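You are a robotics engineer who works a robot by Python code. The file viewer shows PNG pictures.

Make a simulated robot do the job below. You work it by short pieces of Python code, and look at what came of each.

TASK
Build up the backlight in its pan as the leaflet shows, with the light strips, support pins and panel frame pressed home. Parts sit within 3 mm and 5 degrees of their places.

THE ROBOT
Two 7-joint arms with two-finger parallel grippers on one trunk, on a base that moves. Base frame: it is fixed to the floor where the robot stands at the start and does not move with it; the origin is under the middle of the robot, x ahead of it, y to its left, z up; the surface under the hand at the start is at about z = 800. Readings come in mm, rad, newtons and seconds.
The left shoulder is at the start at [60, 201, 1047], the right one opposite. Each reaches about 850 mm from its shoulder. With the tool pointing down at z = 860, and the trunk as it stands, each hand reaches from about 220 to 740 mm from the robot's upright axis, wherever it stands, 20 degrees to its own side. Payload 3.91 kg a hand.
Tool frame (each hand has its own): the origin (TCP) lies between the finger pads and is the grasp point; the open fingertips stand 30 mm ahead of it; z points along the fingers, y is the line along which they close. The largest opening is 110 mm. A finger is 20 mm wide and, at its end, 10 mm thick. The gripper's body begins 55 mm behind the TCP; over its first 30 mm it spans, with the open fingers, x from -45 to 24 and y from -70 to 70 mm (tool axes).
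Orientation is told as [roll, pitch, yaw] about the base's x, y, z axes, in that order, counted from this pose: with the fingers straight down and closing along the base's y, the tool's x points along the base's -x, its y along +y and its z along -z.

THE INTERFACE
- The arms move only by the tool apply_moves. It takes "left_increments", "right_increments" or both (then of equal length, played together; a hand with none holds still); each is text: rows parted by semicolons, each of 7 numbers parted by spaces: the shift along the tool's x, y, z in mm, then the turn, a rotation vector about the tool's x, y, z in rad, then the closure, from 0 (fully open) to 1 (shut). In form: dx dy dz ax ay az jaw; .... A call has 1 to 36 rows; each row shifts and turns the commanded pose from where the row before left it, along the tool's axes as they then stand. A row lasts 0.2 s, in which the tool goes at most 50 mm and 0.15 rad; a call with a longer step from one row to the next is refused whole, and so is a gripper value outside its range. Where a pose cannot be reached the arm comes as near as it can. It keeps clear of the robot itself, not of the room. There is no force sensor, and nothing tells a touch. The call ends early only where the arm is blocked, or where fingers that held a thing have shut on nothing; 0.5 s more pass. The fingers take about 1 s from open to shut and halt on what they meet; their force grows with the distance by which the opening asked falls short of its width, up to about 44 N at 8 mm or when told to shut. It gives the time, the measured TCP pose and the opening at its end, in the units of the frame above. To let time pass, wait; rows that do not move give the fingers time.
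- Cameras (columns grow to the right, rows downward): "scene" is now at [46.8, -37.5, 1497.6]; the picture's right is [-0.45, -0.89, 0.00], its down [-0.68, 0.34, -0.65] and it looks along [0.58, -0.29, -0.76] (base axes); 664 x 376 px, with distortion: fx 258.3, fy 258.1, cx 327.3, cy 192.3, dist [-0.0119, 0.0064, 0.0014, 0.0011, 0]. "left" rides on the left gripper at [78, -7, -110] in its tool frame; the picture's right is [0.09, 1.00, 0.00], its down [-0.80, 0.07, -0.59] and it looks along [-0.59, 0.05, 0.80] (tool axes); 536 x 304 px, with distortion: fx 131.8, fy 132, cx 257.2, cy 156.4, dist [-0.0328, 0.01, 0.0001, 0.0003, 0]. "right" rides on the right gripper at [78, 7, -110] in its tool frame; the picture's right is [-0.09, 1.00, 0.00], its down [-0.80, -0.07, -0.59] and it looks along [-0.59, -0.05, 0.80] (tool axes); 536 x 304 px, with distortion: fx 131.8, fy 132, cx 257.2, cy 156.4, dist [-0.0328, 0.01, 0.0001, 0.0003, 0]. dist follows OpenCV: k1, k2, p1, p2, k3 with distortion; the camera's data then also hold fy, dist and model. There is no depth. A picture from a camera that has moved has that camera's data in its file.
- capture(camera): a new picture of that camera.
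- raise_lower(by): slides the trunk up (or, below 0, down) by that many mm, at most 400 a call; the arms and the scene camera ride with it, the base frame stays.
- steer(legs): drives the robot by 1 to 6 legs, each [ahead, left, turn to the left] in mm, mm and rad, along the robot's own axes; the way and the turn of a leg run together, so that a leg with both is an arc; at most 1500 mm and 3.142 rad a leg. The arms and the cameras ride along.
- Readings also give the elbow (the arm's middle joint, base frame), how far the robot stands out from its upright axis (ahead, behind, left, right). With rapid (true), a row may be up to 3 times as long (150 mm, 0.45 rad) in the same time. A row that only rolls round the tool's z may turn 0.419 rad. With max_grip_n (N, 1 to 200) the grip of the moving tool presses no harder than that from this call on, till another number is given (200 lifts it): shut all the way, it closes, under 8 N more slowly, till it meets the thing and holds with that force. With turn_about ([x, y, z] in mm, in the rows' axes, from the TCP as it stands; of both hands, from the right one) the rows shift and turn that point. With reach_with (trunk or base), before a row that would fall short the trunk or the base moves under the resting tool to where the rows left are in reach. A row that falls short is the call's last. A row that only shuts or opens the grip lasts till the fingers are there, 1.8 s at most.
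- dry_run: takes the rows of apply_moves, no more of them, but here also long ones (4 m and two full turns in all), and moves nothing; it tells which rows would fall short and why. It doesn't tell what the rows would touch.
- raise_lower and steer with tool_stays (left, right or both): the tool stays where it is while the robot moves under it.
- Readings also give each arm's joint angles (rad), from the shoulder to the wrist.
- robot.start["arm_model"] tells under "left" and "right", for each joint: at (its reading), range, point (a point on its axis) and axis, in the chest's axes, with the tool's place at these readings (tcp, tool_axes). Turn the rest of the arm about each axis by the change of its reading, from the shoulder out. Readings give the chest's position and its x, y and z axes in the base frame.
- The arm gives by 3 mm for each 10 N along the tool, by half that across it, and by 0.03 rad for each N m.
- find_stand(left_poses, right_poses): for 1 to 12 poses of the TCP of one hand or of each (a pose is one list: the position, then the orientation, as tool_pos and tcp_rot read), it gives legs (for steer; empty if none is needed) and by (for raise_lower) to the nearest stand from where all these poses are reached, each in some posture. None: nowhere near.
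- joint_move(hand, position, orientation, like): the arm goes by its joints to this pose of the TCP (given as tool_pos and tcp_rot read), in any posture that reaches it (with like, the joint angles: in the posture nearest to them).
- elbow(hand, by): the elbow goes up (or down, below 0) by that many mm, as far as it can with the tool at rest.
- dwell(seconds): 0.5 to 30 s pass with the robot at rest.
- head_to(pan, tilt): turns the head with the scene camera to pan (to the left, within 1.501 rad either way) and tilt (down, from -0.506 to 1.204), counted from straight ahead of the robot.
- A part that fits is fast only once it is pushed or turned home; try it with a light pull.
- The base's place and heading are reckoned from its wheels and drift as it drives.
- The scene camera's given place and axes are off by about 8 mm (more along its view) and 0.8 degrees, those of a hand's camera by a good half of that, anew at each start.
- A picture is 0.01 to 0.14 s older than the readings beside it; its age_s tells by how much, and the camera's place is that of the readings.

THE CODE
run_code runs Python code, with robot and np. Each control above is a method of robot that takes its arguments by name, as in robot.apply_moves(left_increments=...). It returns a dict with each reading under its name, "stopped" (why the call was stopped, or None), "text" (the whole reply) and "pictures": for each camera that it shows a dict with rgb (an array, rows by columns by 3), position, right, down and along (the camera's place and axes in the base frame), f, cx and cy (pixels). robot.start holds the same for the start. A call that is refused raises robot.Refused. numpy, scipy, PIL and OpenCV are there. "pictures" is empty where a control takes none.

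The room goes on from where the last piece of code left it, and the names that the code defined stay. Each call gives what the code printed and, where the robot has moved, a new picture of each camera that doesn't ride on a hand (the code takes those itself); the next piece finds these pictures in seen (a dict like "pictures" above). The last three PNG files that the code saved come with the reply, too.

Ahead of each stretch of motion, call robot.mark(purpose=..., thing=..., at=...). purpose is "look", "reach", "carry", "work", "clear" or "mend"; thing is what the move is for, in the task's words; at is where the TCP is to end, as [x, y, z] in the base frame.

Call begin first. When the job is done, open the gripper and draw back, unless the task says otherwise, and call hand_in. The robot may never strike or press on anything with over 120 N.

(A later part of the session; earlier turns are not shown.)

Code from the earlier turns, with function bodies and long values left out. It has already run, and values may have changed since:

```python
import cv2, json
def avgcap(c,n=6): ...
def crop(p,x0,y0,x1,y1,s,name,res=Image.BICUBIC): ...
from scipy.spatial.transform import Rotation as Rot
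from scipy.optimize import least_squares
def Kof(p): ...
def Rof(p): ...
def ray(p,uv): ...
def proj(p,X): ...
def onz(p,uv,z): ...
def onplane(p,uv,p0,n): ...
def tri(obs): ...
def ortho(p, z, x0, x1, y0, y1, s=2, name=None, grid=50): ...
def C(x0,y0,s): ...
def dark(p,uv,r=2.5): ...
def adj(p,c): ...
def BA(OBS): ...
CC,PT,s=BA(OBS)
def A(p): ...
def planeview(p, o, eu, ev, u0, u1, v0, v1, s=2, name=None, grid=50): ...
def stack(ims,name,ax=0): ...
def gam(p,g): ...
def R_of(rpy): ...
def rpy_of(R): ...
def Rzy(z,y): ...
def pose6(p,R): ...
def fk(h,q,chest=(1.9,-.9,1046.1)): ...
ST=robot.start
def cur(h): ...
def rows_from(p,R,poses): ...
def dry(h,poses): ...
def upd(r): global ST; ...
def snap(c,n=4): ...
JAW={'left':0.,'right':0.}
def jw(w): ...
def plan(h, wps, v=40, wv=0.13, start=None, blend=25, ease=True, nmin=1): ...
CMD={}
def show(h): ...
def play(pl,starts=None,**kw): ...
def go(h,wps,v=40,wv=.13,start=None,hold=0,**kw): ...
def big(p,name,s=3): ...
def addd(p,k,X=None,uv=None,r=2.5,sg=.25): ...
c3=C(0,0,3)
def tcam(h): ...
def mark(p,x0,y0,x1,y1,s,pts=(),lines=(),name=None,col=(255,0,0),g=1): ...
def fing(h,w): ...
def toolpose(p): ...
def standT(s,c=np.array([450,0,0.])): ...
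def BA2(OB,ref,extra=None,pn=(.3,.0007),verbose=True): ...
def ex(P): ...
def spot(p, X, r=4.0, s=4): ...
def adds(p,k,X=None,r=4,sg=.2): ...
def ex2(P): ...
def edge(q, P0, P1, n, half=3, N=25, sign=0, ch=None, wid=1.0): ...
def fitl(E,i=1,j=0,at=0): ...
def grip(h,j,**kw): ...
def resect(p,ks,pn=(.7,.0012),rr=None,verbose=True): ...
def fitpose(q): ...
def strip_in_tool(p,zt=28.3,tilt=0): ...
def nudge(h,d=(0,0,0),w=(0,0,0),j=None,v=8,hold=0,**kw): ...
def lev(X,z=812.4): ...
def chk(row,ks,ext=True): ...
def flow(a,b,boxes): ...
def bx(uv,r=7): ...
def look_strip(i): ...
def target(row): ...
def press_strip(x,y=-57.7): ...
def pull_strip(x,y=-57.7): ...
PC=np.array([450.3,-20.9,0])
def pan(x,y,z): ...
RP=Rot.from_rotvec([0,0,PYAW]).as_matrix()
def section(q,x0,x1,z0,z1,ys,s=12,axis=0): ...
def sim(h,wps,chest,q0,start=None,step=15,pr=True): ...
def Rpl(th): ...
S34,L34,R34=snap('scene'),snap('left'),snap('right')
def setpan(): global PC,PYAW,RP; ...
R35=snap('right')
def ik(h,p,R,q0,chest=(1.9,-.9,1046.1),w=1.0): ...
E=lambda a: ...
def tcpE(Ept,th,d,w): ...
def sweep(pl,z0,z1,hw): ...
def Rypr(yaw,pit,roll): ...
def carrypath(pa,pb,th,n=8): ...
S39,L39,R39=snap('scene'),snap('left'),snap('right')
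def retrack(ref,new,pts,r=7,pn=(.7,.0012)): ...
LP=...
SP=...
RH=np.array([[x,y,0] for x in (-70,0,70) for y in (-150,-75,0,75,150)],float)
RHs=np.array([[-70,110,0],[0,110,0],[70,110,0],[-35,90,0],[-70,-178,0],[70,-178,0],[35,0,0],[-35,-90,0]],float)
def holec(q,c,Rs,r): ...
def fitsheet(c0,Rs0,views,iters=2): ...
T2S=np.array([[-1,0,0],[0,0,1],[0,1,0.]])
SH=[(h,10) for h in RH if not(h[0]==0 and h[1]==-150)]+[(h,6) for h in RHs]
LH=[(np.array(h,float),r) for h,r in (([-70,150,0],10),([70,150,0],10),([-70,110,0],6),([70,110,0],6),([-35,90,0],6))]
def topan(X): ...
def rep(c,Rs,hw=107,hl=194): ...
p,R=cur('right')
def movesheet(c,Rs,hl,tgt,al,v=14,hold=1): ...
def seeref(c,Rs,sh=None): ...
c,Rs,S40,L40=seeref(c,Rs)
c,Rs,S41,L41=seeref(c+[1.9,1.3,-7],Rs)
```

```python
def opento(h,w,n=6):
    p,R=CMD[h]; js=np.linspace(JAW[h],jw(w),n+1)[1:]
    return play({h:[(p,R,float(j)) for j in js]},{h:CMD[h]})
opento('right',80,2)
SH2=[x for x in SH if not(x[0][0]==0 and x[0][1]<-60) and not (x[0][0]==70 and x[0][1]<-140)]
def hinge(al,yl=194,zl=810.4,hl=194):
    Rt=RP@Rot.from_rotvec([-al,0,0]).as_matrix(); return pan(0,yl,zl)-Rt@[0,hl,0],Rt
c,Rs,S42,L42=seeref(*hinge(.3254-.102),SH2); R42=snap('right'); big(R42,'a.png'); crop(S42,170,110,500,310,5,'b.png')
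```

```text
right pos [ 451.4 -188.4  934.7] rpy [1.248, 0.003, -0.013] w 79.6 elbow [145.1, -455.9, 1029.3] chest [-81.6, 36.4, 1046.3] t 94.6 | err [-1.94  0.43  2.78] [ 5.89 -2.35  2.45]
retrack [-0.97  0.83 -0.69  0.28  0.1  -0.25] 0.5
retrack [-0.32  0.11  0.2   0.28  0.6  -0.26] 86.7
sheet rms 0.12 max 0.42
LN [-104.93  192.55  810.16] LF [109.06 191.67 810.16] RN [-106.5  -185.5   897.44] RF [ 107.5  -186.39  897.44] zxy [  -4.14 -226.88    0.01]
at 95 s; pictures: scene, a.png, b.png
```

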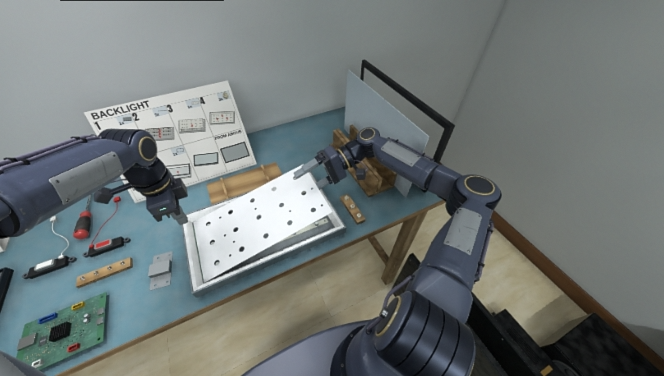

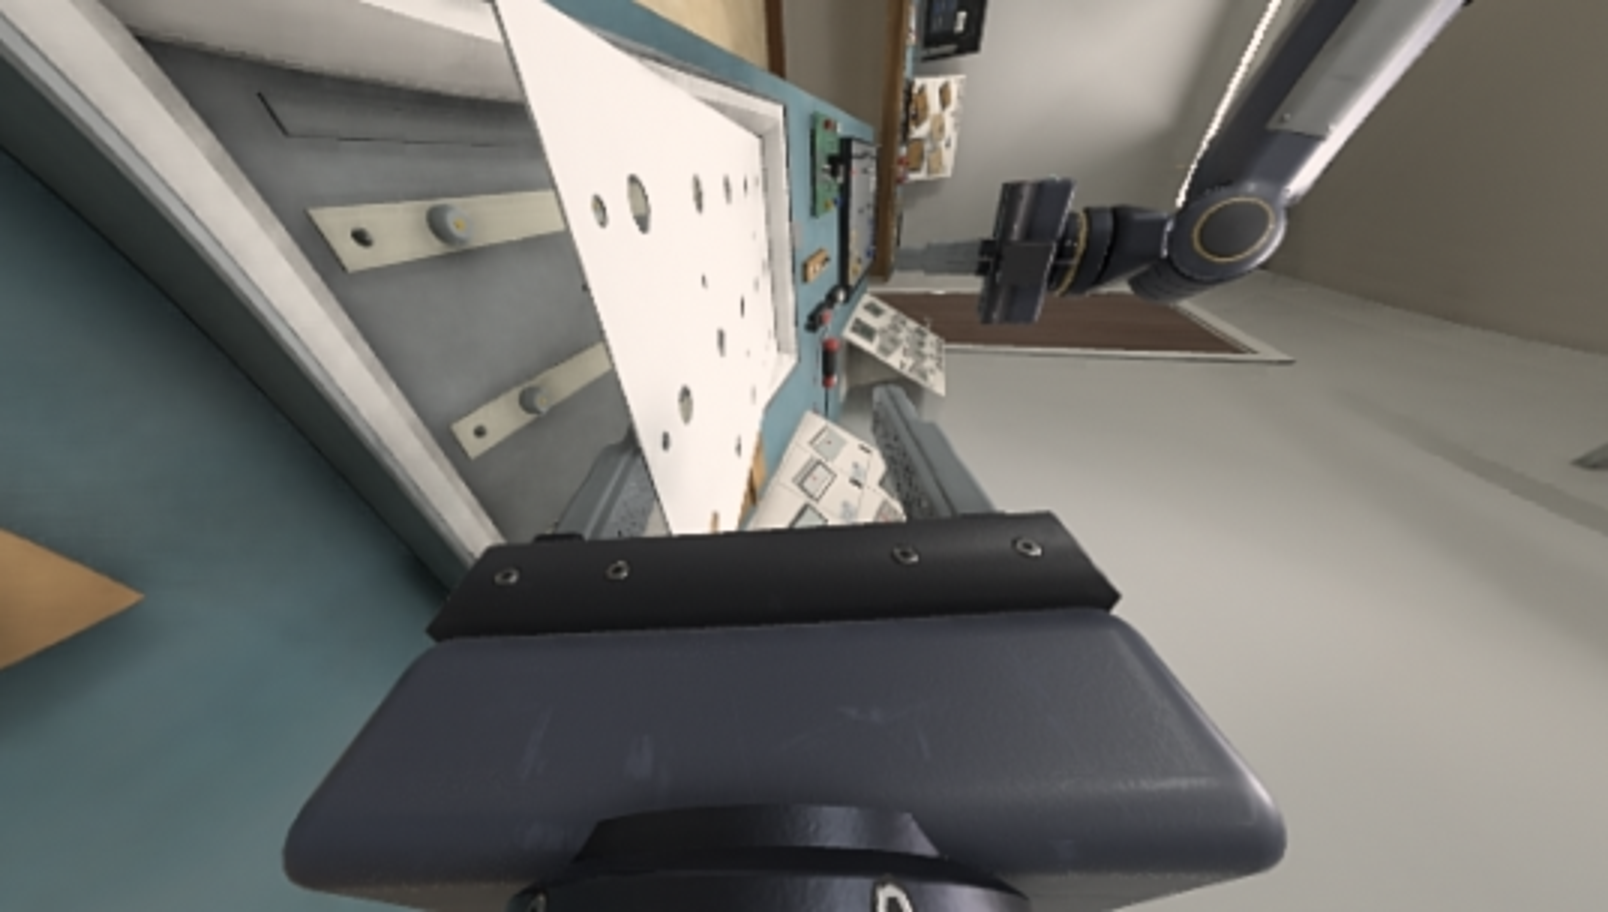

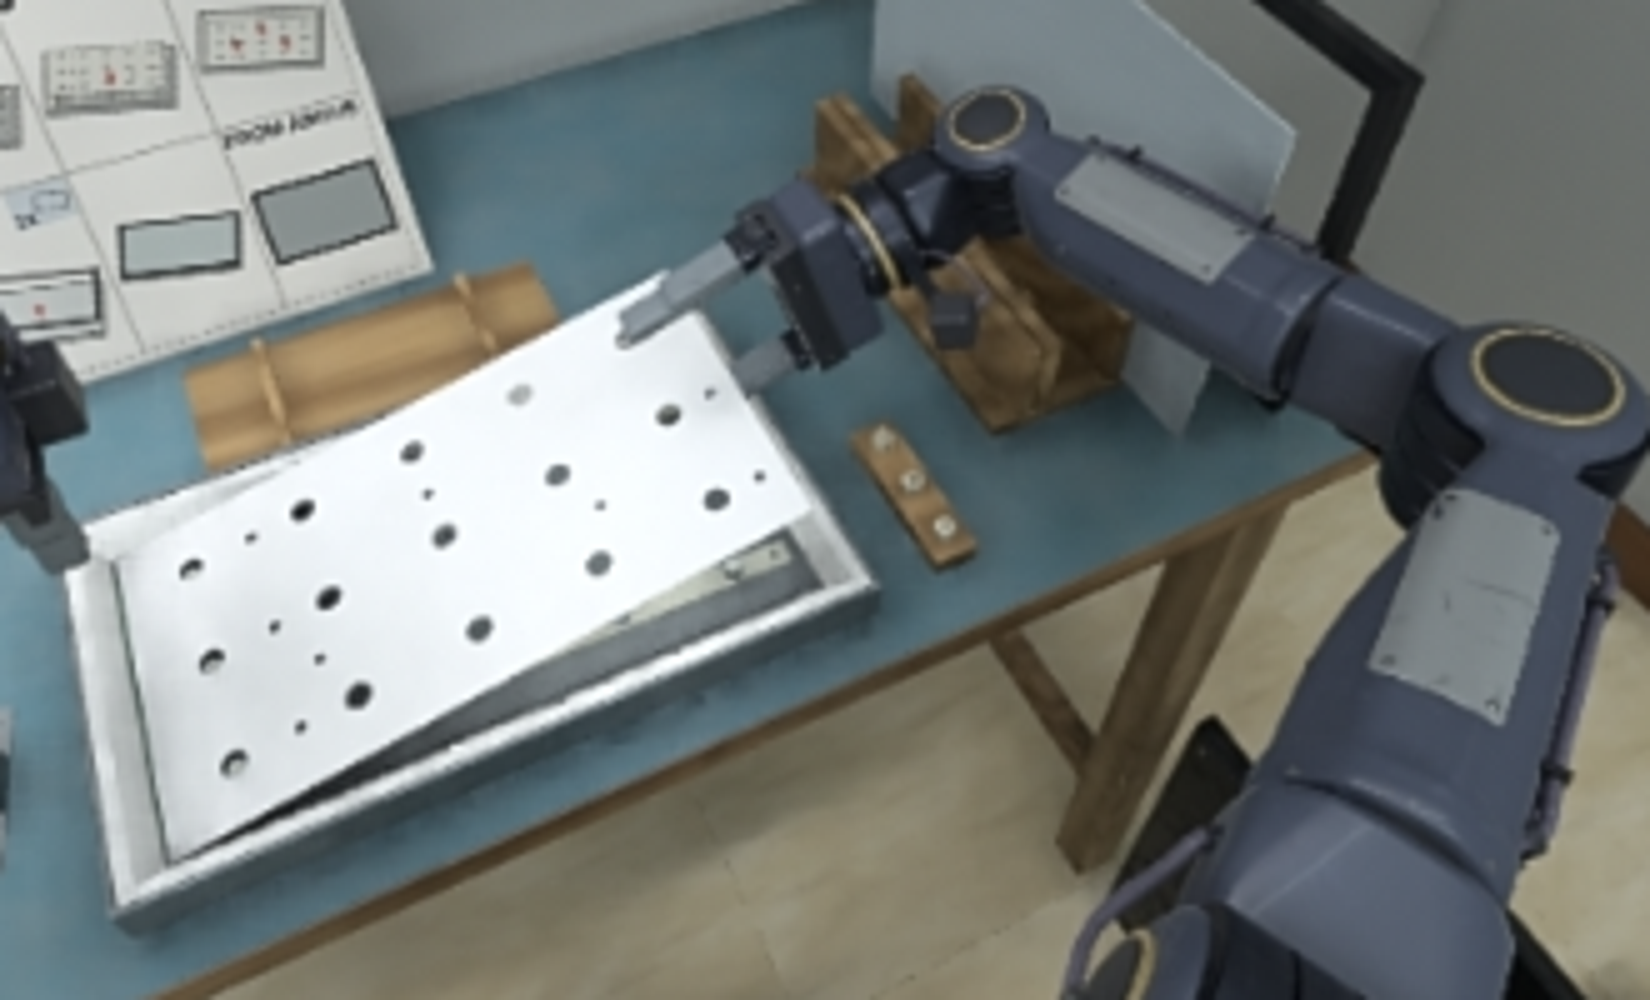

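```python
def ramp(c,Rs,hl,th1,al1,dy=0,n=6,dx=0):
    p,R=cur('right'); E0=c+Rs@[0,-hl,-1]; et=R.T@(E0-p); pc,Rc=CMD['right']
    al0=-Rot.from_matrix(RP.T@Rs).as_euler('ZXY')[1]; th0=np.arcsin(-R[2,2]); print('E in tool',et,'al',al0,'th',th0)
    Ec=pc+Rc@et; out=[]
    for u in np.linspace(0,1,n+1)[1:]:
        al=al0+u*(al1-al0); dE=RP@[dx*u,dy*u-2*hl*(np.cos(al)-np.cos(al0)),2*hl*(np.sin(al)-np.sin(al0))]
        R2=Rot.from_rotvec(-RP[:,0]*u*(th1-th0)).as_matrix()@Rc
        out.append((Ec+dE-R2@et,R2,JAW['right']))
    return out
w=ramp(c,Rs,194,.8,.19,dy=1.5)
sim('right',w,np.array(ST['chest position']),ST['right_joint angles']); r=dry('right',w)
if 'every row' in r['text']:
    go('right',w,start=CMD['right'],v=10,wv=.06,hold=1); print(ST['right_joint angles'])
    SH3=[x for x in SH if x[0][1]>-60 or x[0][0]<-20]
    c,Rs,S43,L43=seeref(*hinge(.19),SH3); R43=snap('right'); big(R43,'a.png',2)
    p,R=cur('right'); print(R.T@(c+Rs@[0,-194,-1]-p))
```

```text
E in tool [  4.04 -42.47  -6.4 ] al 0.22688209701859052 th 0.32279482156571726
[ 453. -186.  928.] [-2.14 -1.29 -1.86  1.29 -0.39  1.28  0.02] err 0.0 dq 0.02 margin 0.12 elbow [ 151. -455. 1041.]
[ 453. -184.  924.] [-2.15 -1.25 -1.88  1.32 -0.42  1.25  0.05] err 0.0 dq 0.02 margin 0.10 elbow [ 154. -453. 1054.]
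[ 453. -181.  919.] [-2.17 -1.22 -1.91  1.34 -0.46  1.23  0.08] err 0.0 dq 0.02 margin 0.08 elbow [ 157. -451. 1068.]
[ 453. -179.  915.] [-2.2  -1.18 -1.94  1.36 -0.5   1.2   0.11] err 0.0 dq 0.02 margin 0.05 elbow [ 160. -447. 1081.]
[ 453. -177.  910.] [-2.22 -1.14 -1.97  1.38 -0.55  1.18  0.15] err 0.0 dq 0.02 margin 0.03 elbow [ 164. -443. 1094.]
[ 453. -175.  905.] [-2.24 -1.15 -1.95  1.4  -0.66  1.18  0.23] err 0.0 dq 0.08 margin 0.02 elbow [ 168. -440. 1093.]
every row is in reach
right pos [ 450.7 -173.2  906.9] rpy [0.767, -0.002, -0.015] w 79.6 elbow [163.0, -438.7, 1110.1] chest [-81.6, 36.6, 1046.3] t 96.7 | err [-2.78  1.79  2.31] [ 2.05 -4.33  2.32]
[-2.253, -1.103, -1.998, 1.412, -0.59, 1.154, 0.188]
retrack [-1.11  0.58 -0.61  0.4   0.69 -0.03] 0.9
retrack [-0.3  -0.04  0.33  0.12  0.4  -0.34] 41.6
sheet rms 0.11 max 0.37
LN [-105.65  195.32  810.54] LF [108.35 195.66 810.11] RN [-104.88 -185.94  882.52] RF [ 109.11 -185.6   882.09] zxy [   2.   -186.6     2.06]
[  1.62 -42.6   -5.54]
at 97 s; pictures: scene, a.png
```

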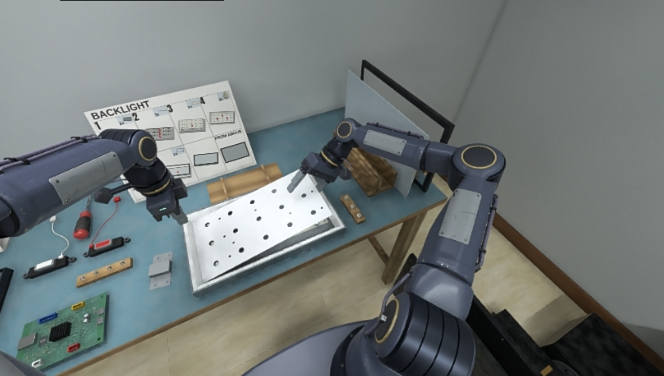

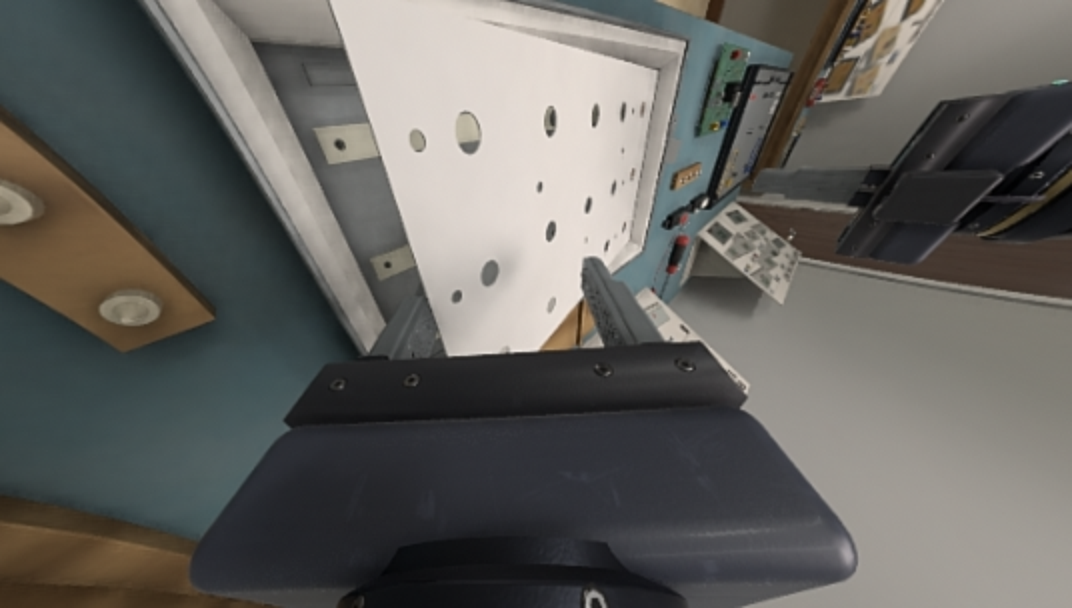

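```python
w=ramp(c,Rs,194,1.0,.125,dy=-1,dx=-2)
sim('right',w[-1:],np.array(ST['chest position']),ST['right_joint angles']); r=dry('right',w)
if 'every row' in r['text']:
    go('right',w,start=CMD['right'],v=7,wv=.05,hold=1); print(ST['right_joint angles'])
    LH=[(np.array(h,float),r) for h,r in (([-70,75,0],10),([70,75,0],10),([-70,110,0],6),([70,110,0],6),([-35,90,0],6))]
    SH3=[x for x in SH if (x[0][1]>-60 or x[0][0]<-20) and x[0][1]<140]
    c,Rs,S44,L44=seeref(*hinge(.125),SH3); R44=snap('right'); big(R44,'a.png',3); crop(L44,165,55,355,185,6,'b.png')
    p,R=cur('right'); print(R.T@(c+Rs@[0,-194,-1]-p))
```

```text
E in tool [  1.62 -42.6   -5.54] al 0.18659603774321476 th 0.8037942518172023
[ 451. -175.  874.] [-2.24 -1.28 -1.8   1.45 -1.05  1.28  0.45] err 0.0 dq 0.15 margin 0.02 elbow [ 177. -437. 1051.]
every row is in reach
right pos [ 450.9 -174.   876.4] rpy [0.571, -0.008, -0.013] w 79.7 elbow [173.8, -434.1, 1072.3] chest [-80.9, 36.2, 1045.3] t 98.3 | err [-0.57  1.37  2.64] [ 2.19 -8.92  4.64]
[-2.258, -1.213, -1.869, 1.456, -0.967, 1.23, 0.415]
retrack [-1.06  0.43 -0.51  0.5   0.28 -0.5 ] 1.1
retrack [-0.13  0.57  1.62 -0.07  0.21 -0.1 ] 60.5
sheet rms 0.08 max 0.2
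LN [-105.57  195.36  810.4 ] LF [108.43 195.27 809.68] RN [-105.55 -189.56  859.25] RF [ 108.44 -189.64  858.53] zxy [   0.04 -126.24    3.37]
[  2.66 -41.52  -4.71]
at 98 s; pictures: scene, a.png, b.png
```

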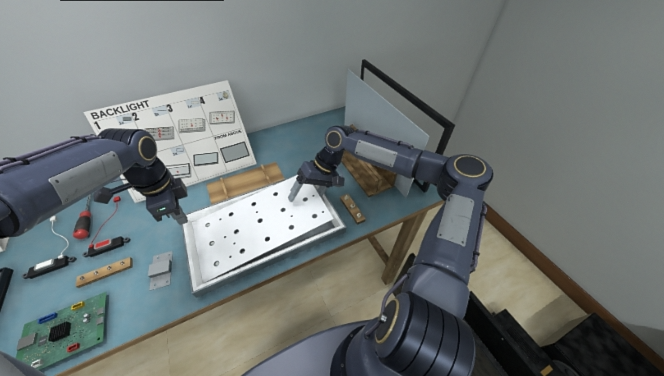

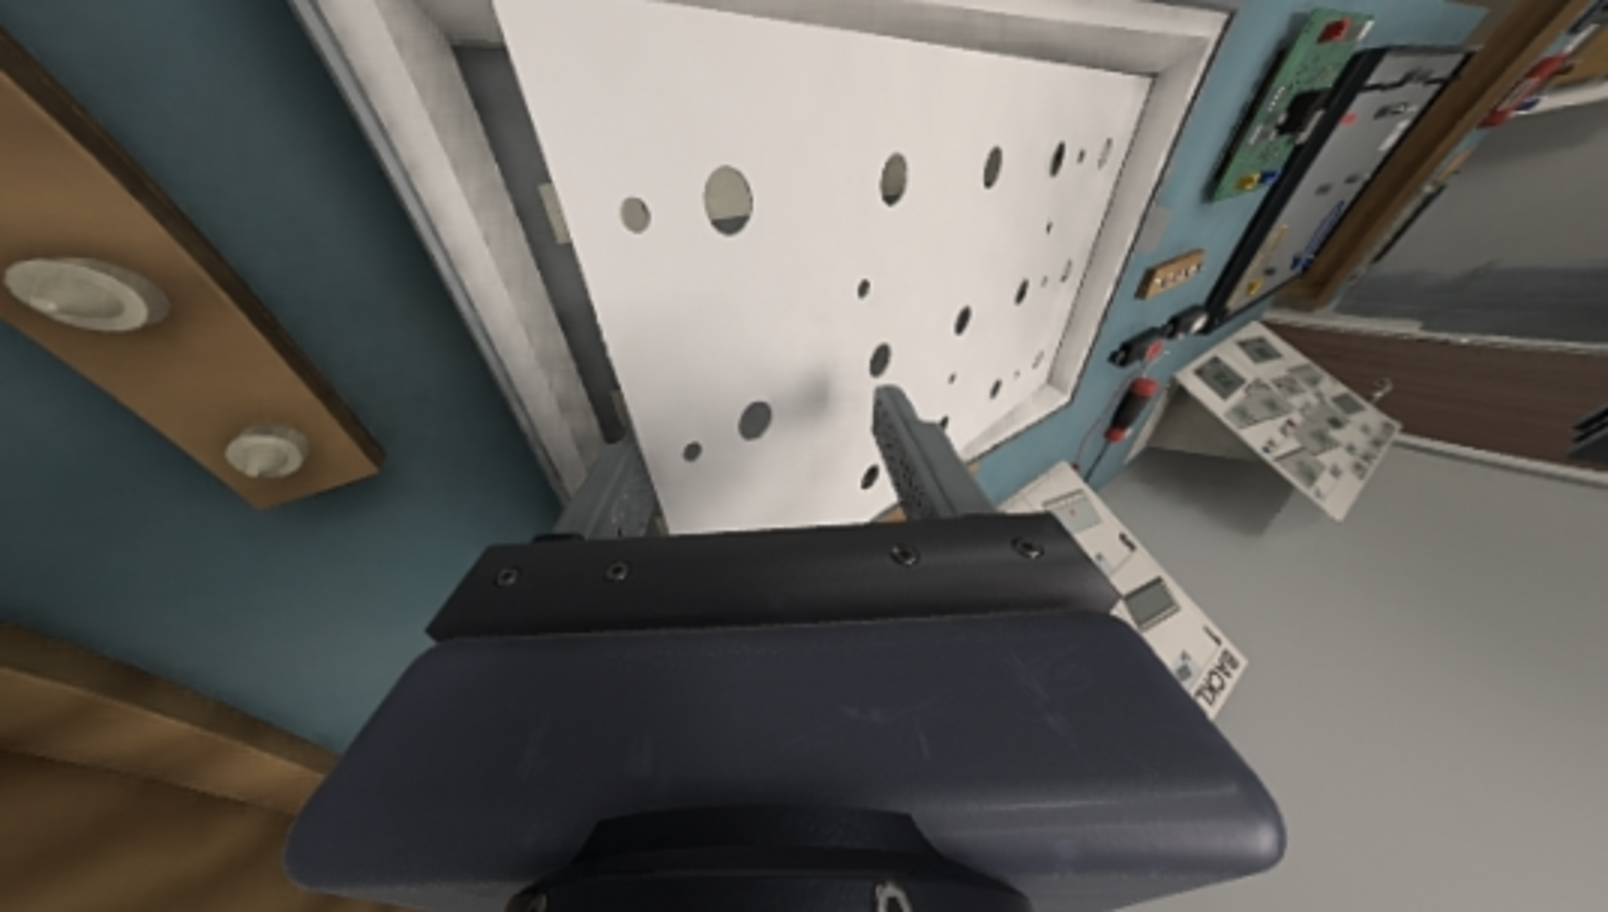

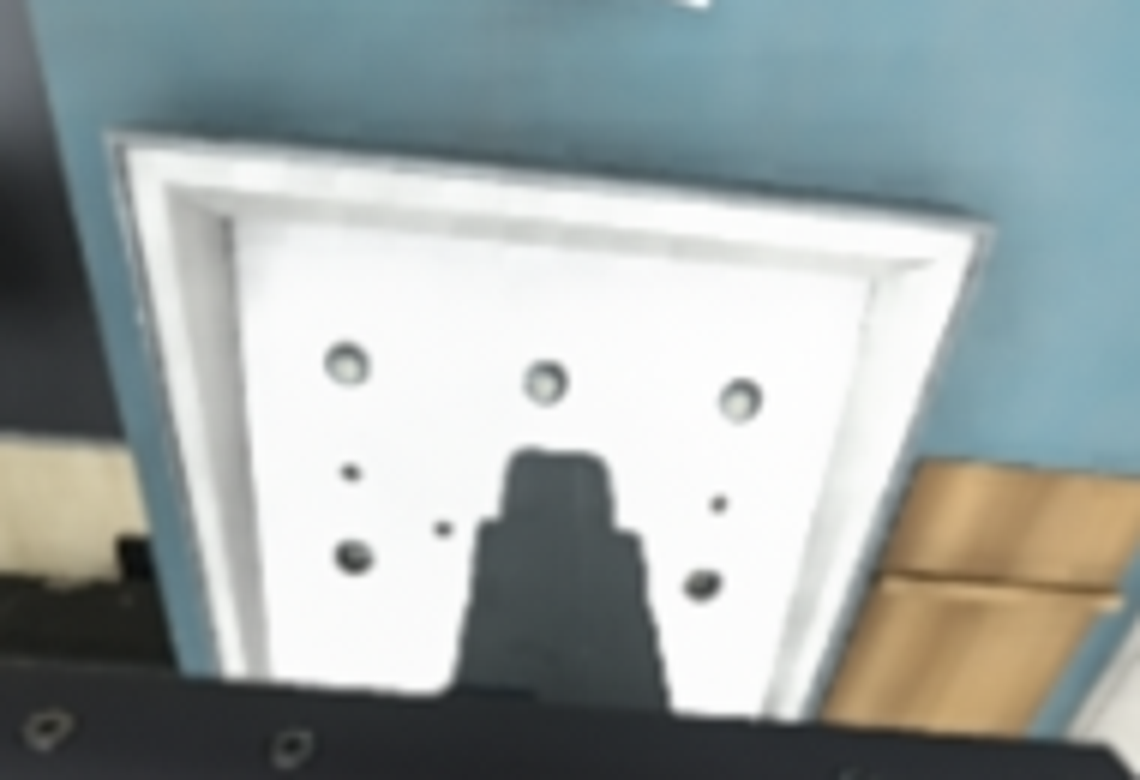

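```python
nudge('right',RP@[-1.5,-16,-.5],v=3,hold=1)
SH4=[x for x in SH if (x[0][1]>-60 or x[0][0]<-20) and (x[0][1]<60 or x[0][1]==90)]
c,Rs,S45,L45=seeref(*hinge(.07),SH4); R45=snap('right'); big(R45,'a.png',3); crop(L45,165,55,355,185,6,'b.png')
p,R=cur('right'); print(R.T@(c+Rs@[0,-194,-1]-p),'tip',topan(p+R@[0,-40,30]))
```

```text
right pos [ 449.4 -191.3  875.9] rpy [0.565, 0.0, -0.013] w 79.6 elbow [163.8, -441.6, 1072.6] chest [-80.9, 36.2, 1045.5] t 100.0 | err [-0.41  0.05  2.64] [-3.69 -0.83  4.63]
retrack [-0.97  0.79 -0.63  0.61  0.42 -0.29] 1.1
retrack [ 0.32  0.63  1.71 -0.22 -0.01 -0.25] 67.6
sheet rms 0.08 max 0.18
LN [-105.69  195.14  809.94] LF [108.31 195.34 810.16] RN [-105.36 -192.06  834.88] RF [ 108.64 -191.86  835.1 ] zxy [  0.87 -64.32  -1.03]
[  1.02 -41.41  23.37] tip [   2.68 -187.28  829.15]
at 100 s; pictures: scene, a.png, b.png
```

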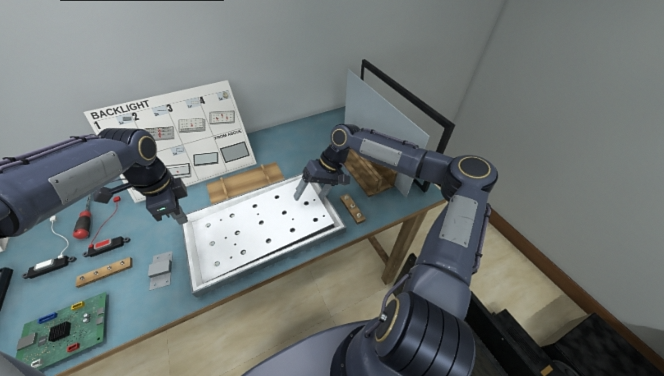

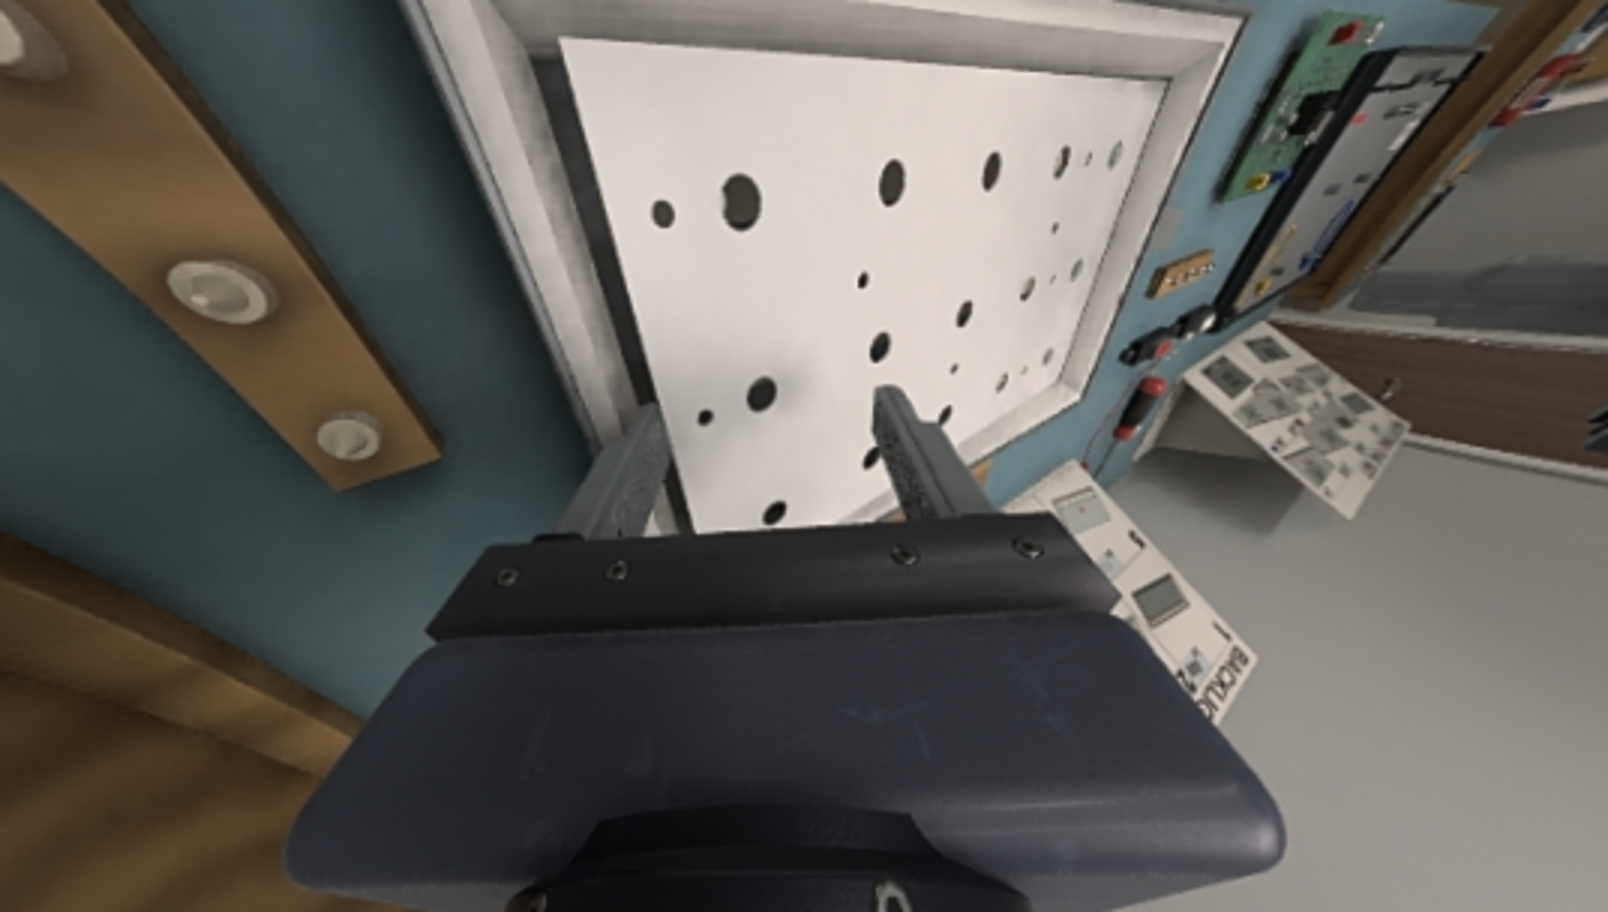

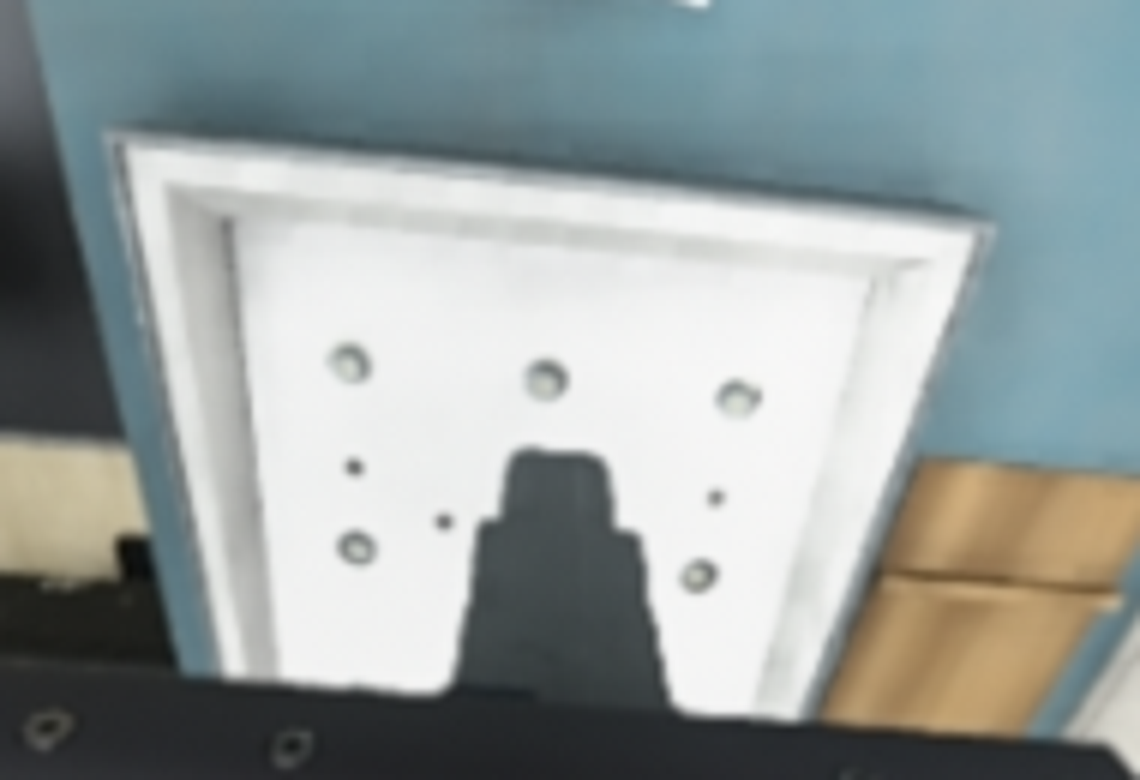

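```python
robot.mark(purpose='clear',thing='reflector sheet',at=[449,-199,876])
nudge('right',RP@[-1,-7.5,1],v=2,hold=2)
c,Rs,S46,L46=seeref(*hinge(.0),[x for x in SH if x[1]==6 and x[0][0]<60]); R46=snap('right'); big(R46,'a.png',3); crop(L46,165,55,355,185,6,'b.png')
p,R=cur('right'); print(R.T@(c+Rs@[0,-194,-1]-p),'tip',topan(p+R@[0,-40,30]))
```

```text
right pos [ 447.4 -198.2  877.5] rpy [0.565, 0.0, -0.013] w 79.6 elbow [167.3, -445.2, 1072.3] chest [-80.9, 36.3, 1045.5] t 101.5 | err [-1.33  0.64  3.24] [-3.69 -0.83  4.63]
retrack [-1.02  0.79 -0.71  0.49  0.45 -0.42] 0.9
retrack [ 0.44  0.72  1.59 -0.15 -0.02 -0.18] 83.1
sheet rms 0.09 max 0.18
LN [-106.69  194.36  809.68] LF [107.31 194.68 809.76] RN [-106.1  -193.64  809.14] RF [ 107.9  -193.32  809.23] zxy [ 1.52  1.38 -0.41]
[ -0.15 -51.47  49.44] tip [   0.75 -194.2   830.75]
at 102 s; pictures: scene, a.png, b.png
```

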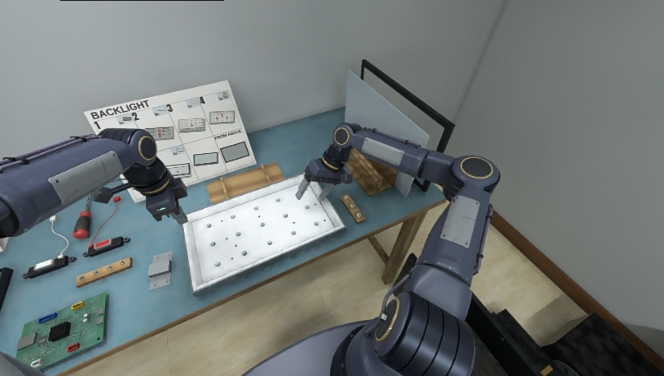

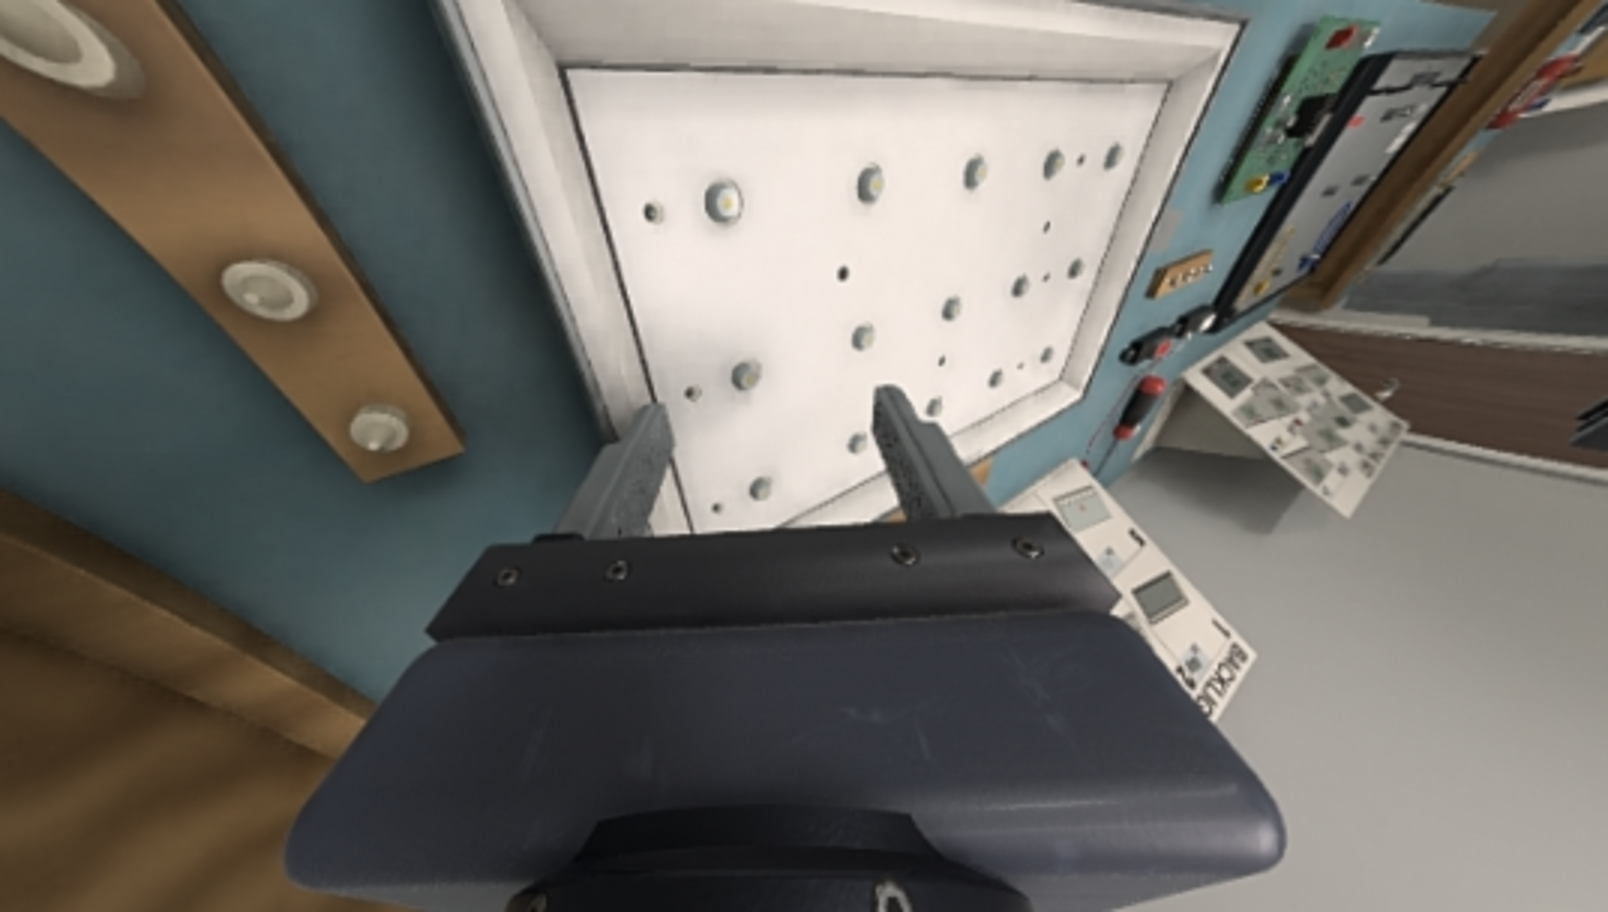

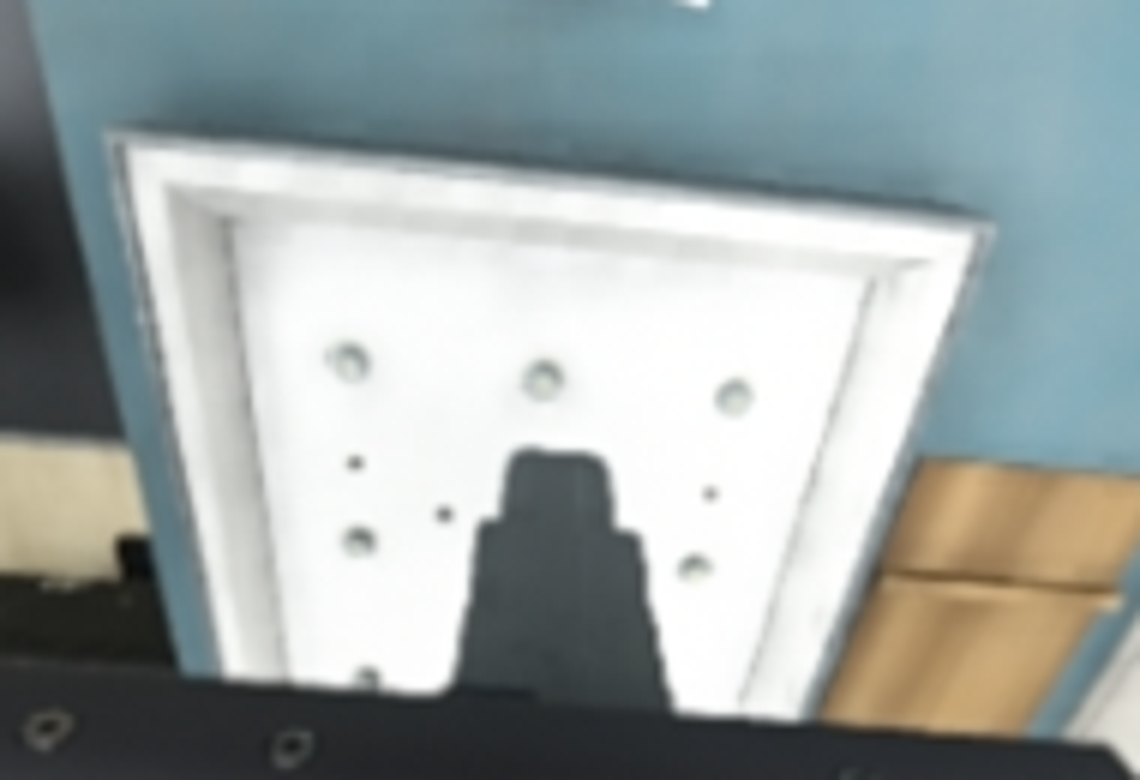

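```python
RD=R_of([0,0,-.01]); ch=np.array(ST['chest position'])
w=[([430,-220,930],RD,.7),([421,-301,900],RD,.7),([421,-301,850],RD,.7),([421,-301,900],RD,.7),([412,-111,890],RD,.7),([483,-22,890],RD,.7),([414,68,850],RD,.7)]
dry('right',w)
q0=np.array([0.3,.7,-.1,1.9,.5,.8,0.])
q,e=ik('right',np.array([380,-230,980.]),RD,q0,ch); print(q,e,fk('right',q,ch)[2][3])
sim('right',w[1:],ch,q)
qa=sim('right',[([380,-210,980],RD,.7)],ch,ST['right_joint angles'])
for u in np.linspace(0,1,6): print(np.round(fk('right',qa+(q-qa)*u,ch)[0]))
qa=sim('right',[([260,-260,1000],RD,.7)],ch,ST['right_joint angles'])
for u in np.linspace(0,1,6): print(np.round(fk('right',qa+(q-qa)*u,ch)[0]))
```

```text
right hand would fall short: row 1, 5, 6, 7 (row 1: joint 1 at its end (1 is at the shoulder); short by 27.0 mm and 0.262 rad; another posture of the arm reaches the last pose; with reach_with the robot looks for a place from which the rows are in reach)
[-0.14  0.41 -0.22  1.7  -0.3   1.04  0.1 ] 0.0044853245026674985 [ 112.12 -253.97 1343.02]
[ 421. -301.  900.] [ 0.08  0.63 -0.23  1.54 -0.26  0.91 -0.1 ] err 0.0 dq 0.03 margin 0.97 elbow [ 176. -274. 1297.]
[ 421. -301.  850.] [ 0.12  0.73 -0.23  1.56 -0.26  0.79 -0.1 ] err 0.0 dq 0.03 margin 1.10 elbow [ 200. -277. 1274.]
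[ 421. -301.  900.] [ 0.08  0.63 -0.23  1.54 -0.26  0.91 -0.1 ] err 0.0 dq 0.03 margin 1.10 elbow [ 176. -274. 1297.]
[ 412. -111.  890.] [-0.31  0.74 -0.22  1.66 -0.28  0.83  0.34] err 0.0 dq 0.04 margin 0.99 elbow [ 194. -187. 1305.]
[483. -22. 890.] [-0.39  0.99 -0.17  1.25 -0.23  1.02  0.42] err 0.0 dq 0.06 margin 0.98 elbow [ 239. -129. 1257.]
[414.  68. 850.] [-0.58  1.05 -0.17  1.41 -0.21  0.86  0.64] err 0.0 dq 0.03 margin 1.00 elbow [ 224.  -72. 1258.]
[ 380. -210.  980.] [-2.24 -1.03 -1.57  1.74 -1.28  1.72  0.81] err 10.2 dq 0.13 margin 0.02 elbow [ 157. -439. 1131.]
[ 374. -216.  979.]
[ 345. -302. 1079.]
[ 315. -319. 1156.]
[ 323. -287. 1172.]
[ 359. -251. 1106.]
[ 380. -230.  980.]
[ 260. -260. 1000.] [-1.71 -0.55 -1.45  2.05 -0.9   1.41  0.59] err 0.0 dq 0.07 margin 0.05 elbow [   3. -429. 1256.]
[ 260. -260. 1000.]
[ 270. -281. 1055.]
[ 286. -280. 1089.]
[ 316. -264. 1088.]
[ 351. -246. 1048.]
[ 380. -230.  980.]
at 102 s; pictures: scene
```

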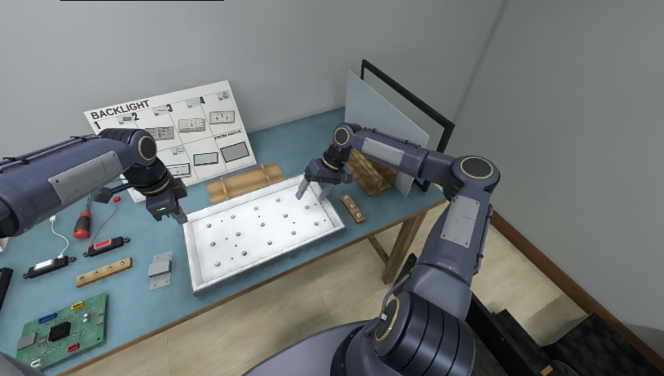

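```python
robot.mark(purpose='reach',thing='support pin',at=[421,-301,850])
w=[([430,-205,905],Rpl(1.05),jw(75),20),([310,-240,945],Rpl(1.45),jw(30))]
r=dry('right',[x[:3] for x in w])
if 'every row' in r['text']:
    go('right',w,start=CMD['right'])
    tgt=np.array([400,-295,920.]); q,e=ik('right',tgt,RD,np.array([0.1,.6,-.2,1.6,-.2,.9,-.1]),ch); qa=np.array(ST['right_joint angles']); print(qa,q)
    print([np.round(fk('right',qa+(q-qa)*u,ch)[0]) for u in np.linspace(0,1,6)])
    try:
        r=upd(robot.joint_move(hand='right',position=[float(v) for v in tgt],orientation=[0,0,-.01],like=[float(v) for v in q])); print(r['text']); CMD['right']=(tgt,RD)
    except robot.Refused as e: print('refused',e)
R47=snap('right'); big(R47,'a.png')
```

```text
every row is in reach
right pos [ 309.5 -238.3  946.4] rpy [0.123, -0.005, -0.011] w 29.8 elbow [62.4, -450.1, 1207.2] chest [-82.2, 36.3, 1046.9] t 103.4 | err [-0.5  1.7  1.4] [ 2.15 -5.02 -0.71]
[-1.97 -0.74 -1.72  1.97 -1.01  1.31  0.64] [ 0.05  0.55 -0.23  1.62 -0.28  0.92 -0.08]
[array([ 312., -236.,  948.]), array([ 316., -305., 1038.]), array([ 319., -326., 1102.]), array([ 346., -316., 1105.]), array([ 384., -303., 1037.]), array([ 400., -295.,  920.])]
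time: 107.5
left_tool_pos: [451.6, 156.7, 978.9]
left_tcp_rot: [0.0, -0.001, -1.586]
left_width: 0.3
left_joint angles: [-0.124, 0.709, 0.206, 1.393, -0.504, 1.204, -1.073]
left_elbow: [194.6, 300.4, 1297.1]
right_tool_pos: [400.4, -293.7, 919.4]
right_tcp_rot: [-0.001, -0.001, -0.011]
right_width: 29.8
right_joint angles: [0.044, 0.546, -0.239, 1.618, -0.274, 0.916, -0.077]
right_elbow: [150.9, -271.2, 1315.8]
trunk travel left (down, up): [-491.0, 99.0]
robot x, y, heading: [-83.1, 34.9, -0.005]
stands out: [592.0, 287.0, 337.0, 385.0]
chest position: [-81.9, 36.6, 1046.5]
chest axes: [[1.0, -0.004, -0.0023], [0.004, 1.0, 0.0004], [0.0023, -0.0005, 1.0]]
head pan, tilt: [-0.464, 0.867]
at 108 s; pictures: scene, a.png
```

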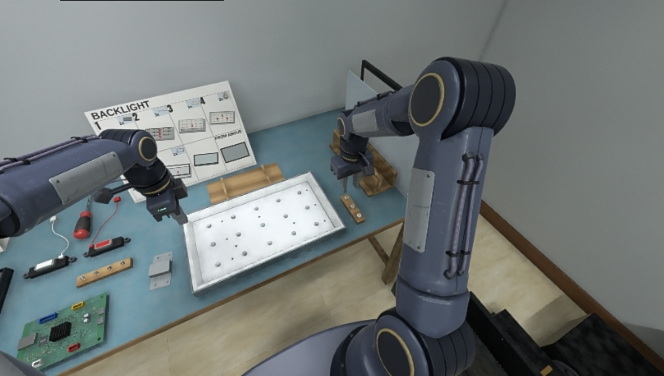

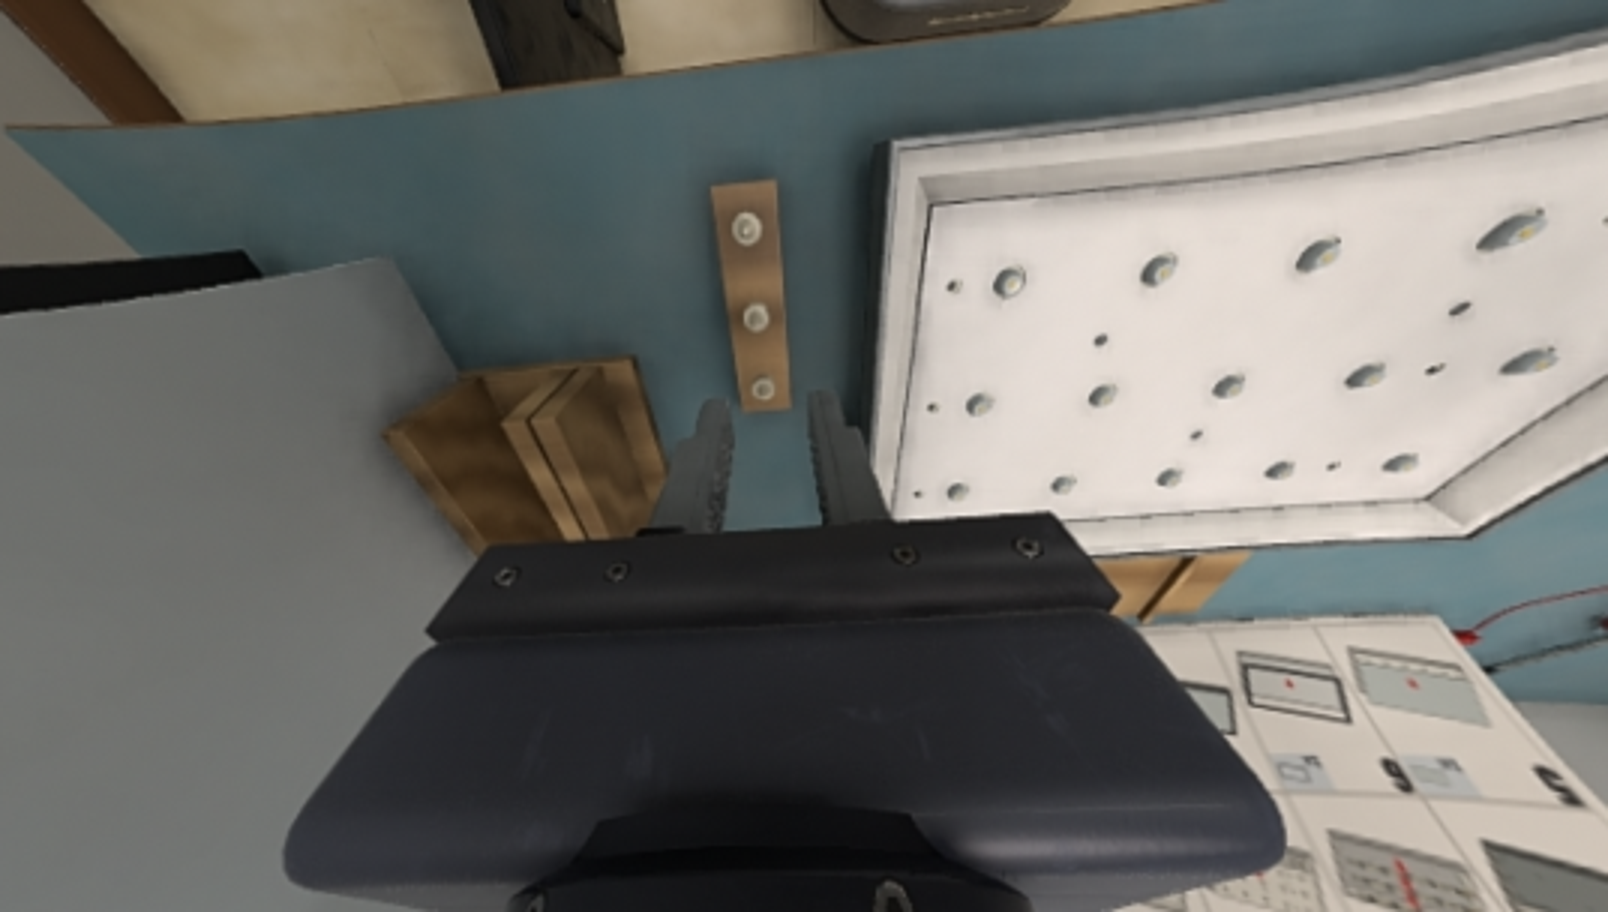

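```python
for p,n in ((R39,'R39'),(R42,'R42'),(R46,'R46'),(R47,'R47'),(R45,'R45'),(S46,'S46'),(L46,'L46')): p['id']=n; p['stand']=2
for i in (1,2,3):
    PT['Q%d'%i]=PT['P%d'%i]+[.6,.5,2.3]; PT['b%d'%i]=PT['B%d'%i]+[0,0,.4]
for k in ('P1','P2','P3','b1','b2','b3'): adds(R39,k,r=6 if k in('P1','P2') else 4.2,sg=.25 if k[0]=='P' else .6)
for k in ('b2','b3'): adds(R42,k,r=4.2,sg=.7)
for p in (R46,R47,S46):
    for k in ('Q1','Q2','Q3'): adds(p,k,r=7,sg=.35)
adds(L46,'Q1',r=7,sg=.35)
ims=[ortho(A(p),824,325,440,-322,-280,7,grid=10) for p in (R45,R46,R47)]
stack(ims,'a.png',1); crop(R35,305,0,405,50,14,'b.png'); crop(R47,225,55,275,140,14,'c.png')
```

```text
R39 P1 [226.86  81.11] [414.86  75.92 807.07]
R39 P2 [215.2 117.7] [484.58 -16.6  807.03]
R39 P3 [176.46  98.29] [ 413.53 -106.14  807.05]
R39 b1 [164.58 176.38] [ 518.68 -196.5   808.77]
R39 b2 [139.95 141.19] [ 448.01 -195.87  808.77]
R39 b3 [100.85  85.26] [ 377.05 -194.9   808.74]
R42 b2 [159.48 143.5 ] [ 448.39 -196.71  808.77]
R42 b3 [119.98  78.86] [ 377.58 -195.98  808.74]
R46 Q1 [348.48  75.16] [414.15  76.25 809.37]
R46 Q2 [313.47 119.95] [483.99 -16.8  809.33]
R46 Q3 [280.55  90.82] [ 412.48 -106.99  809.35]
R47 Q1 [486.07 102.56] [416.29  72.36 809.37]
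R47 Q2 [398.3  144.59] [485.51 -19.32 809.33]
R47 Q3 [366.38 112.99] [ 413.88 -109.45  809.35]
S46 Q1 [235.64 245.35] [414.93  69.87 809.37]
S46 Q2 [258.76 216.03] [484.44 -20.97 809.33]
S46 Q3 [293.41 222.28] [ 413.05 -109.88  809.35]
L46 Q1 [238.61 140.28] [414.34  71.8  809.37]
at 108 s; pictures: a.png, b.png, c.png
```

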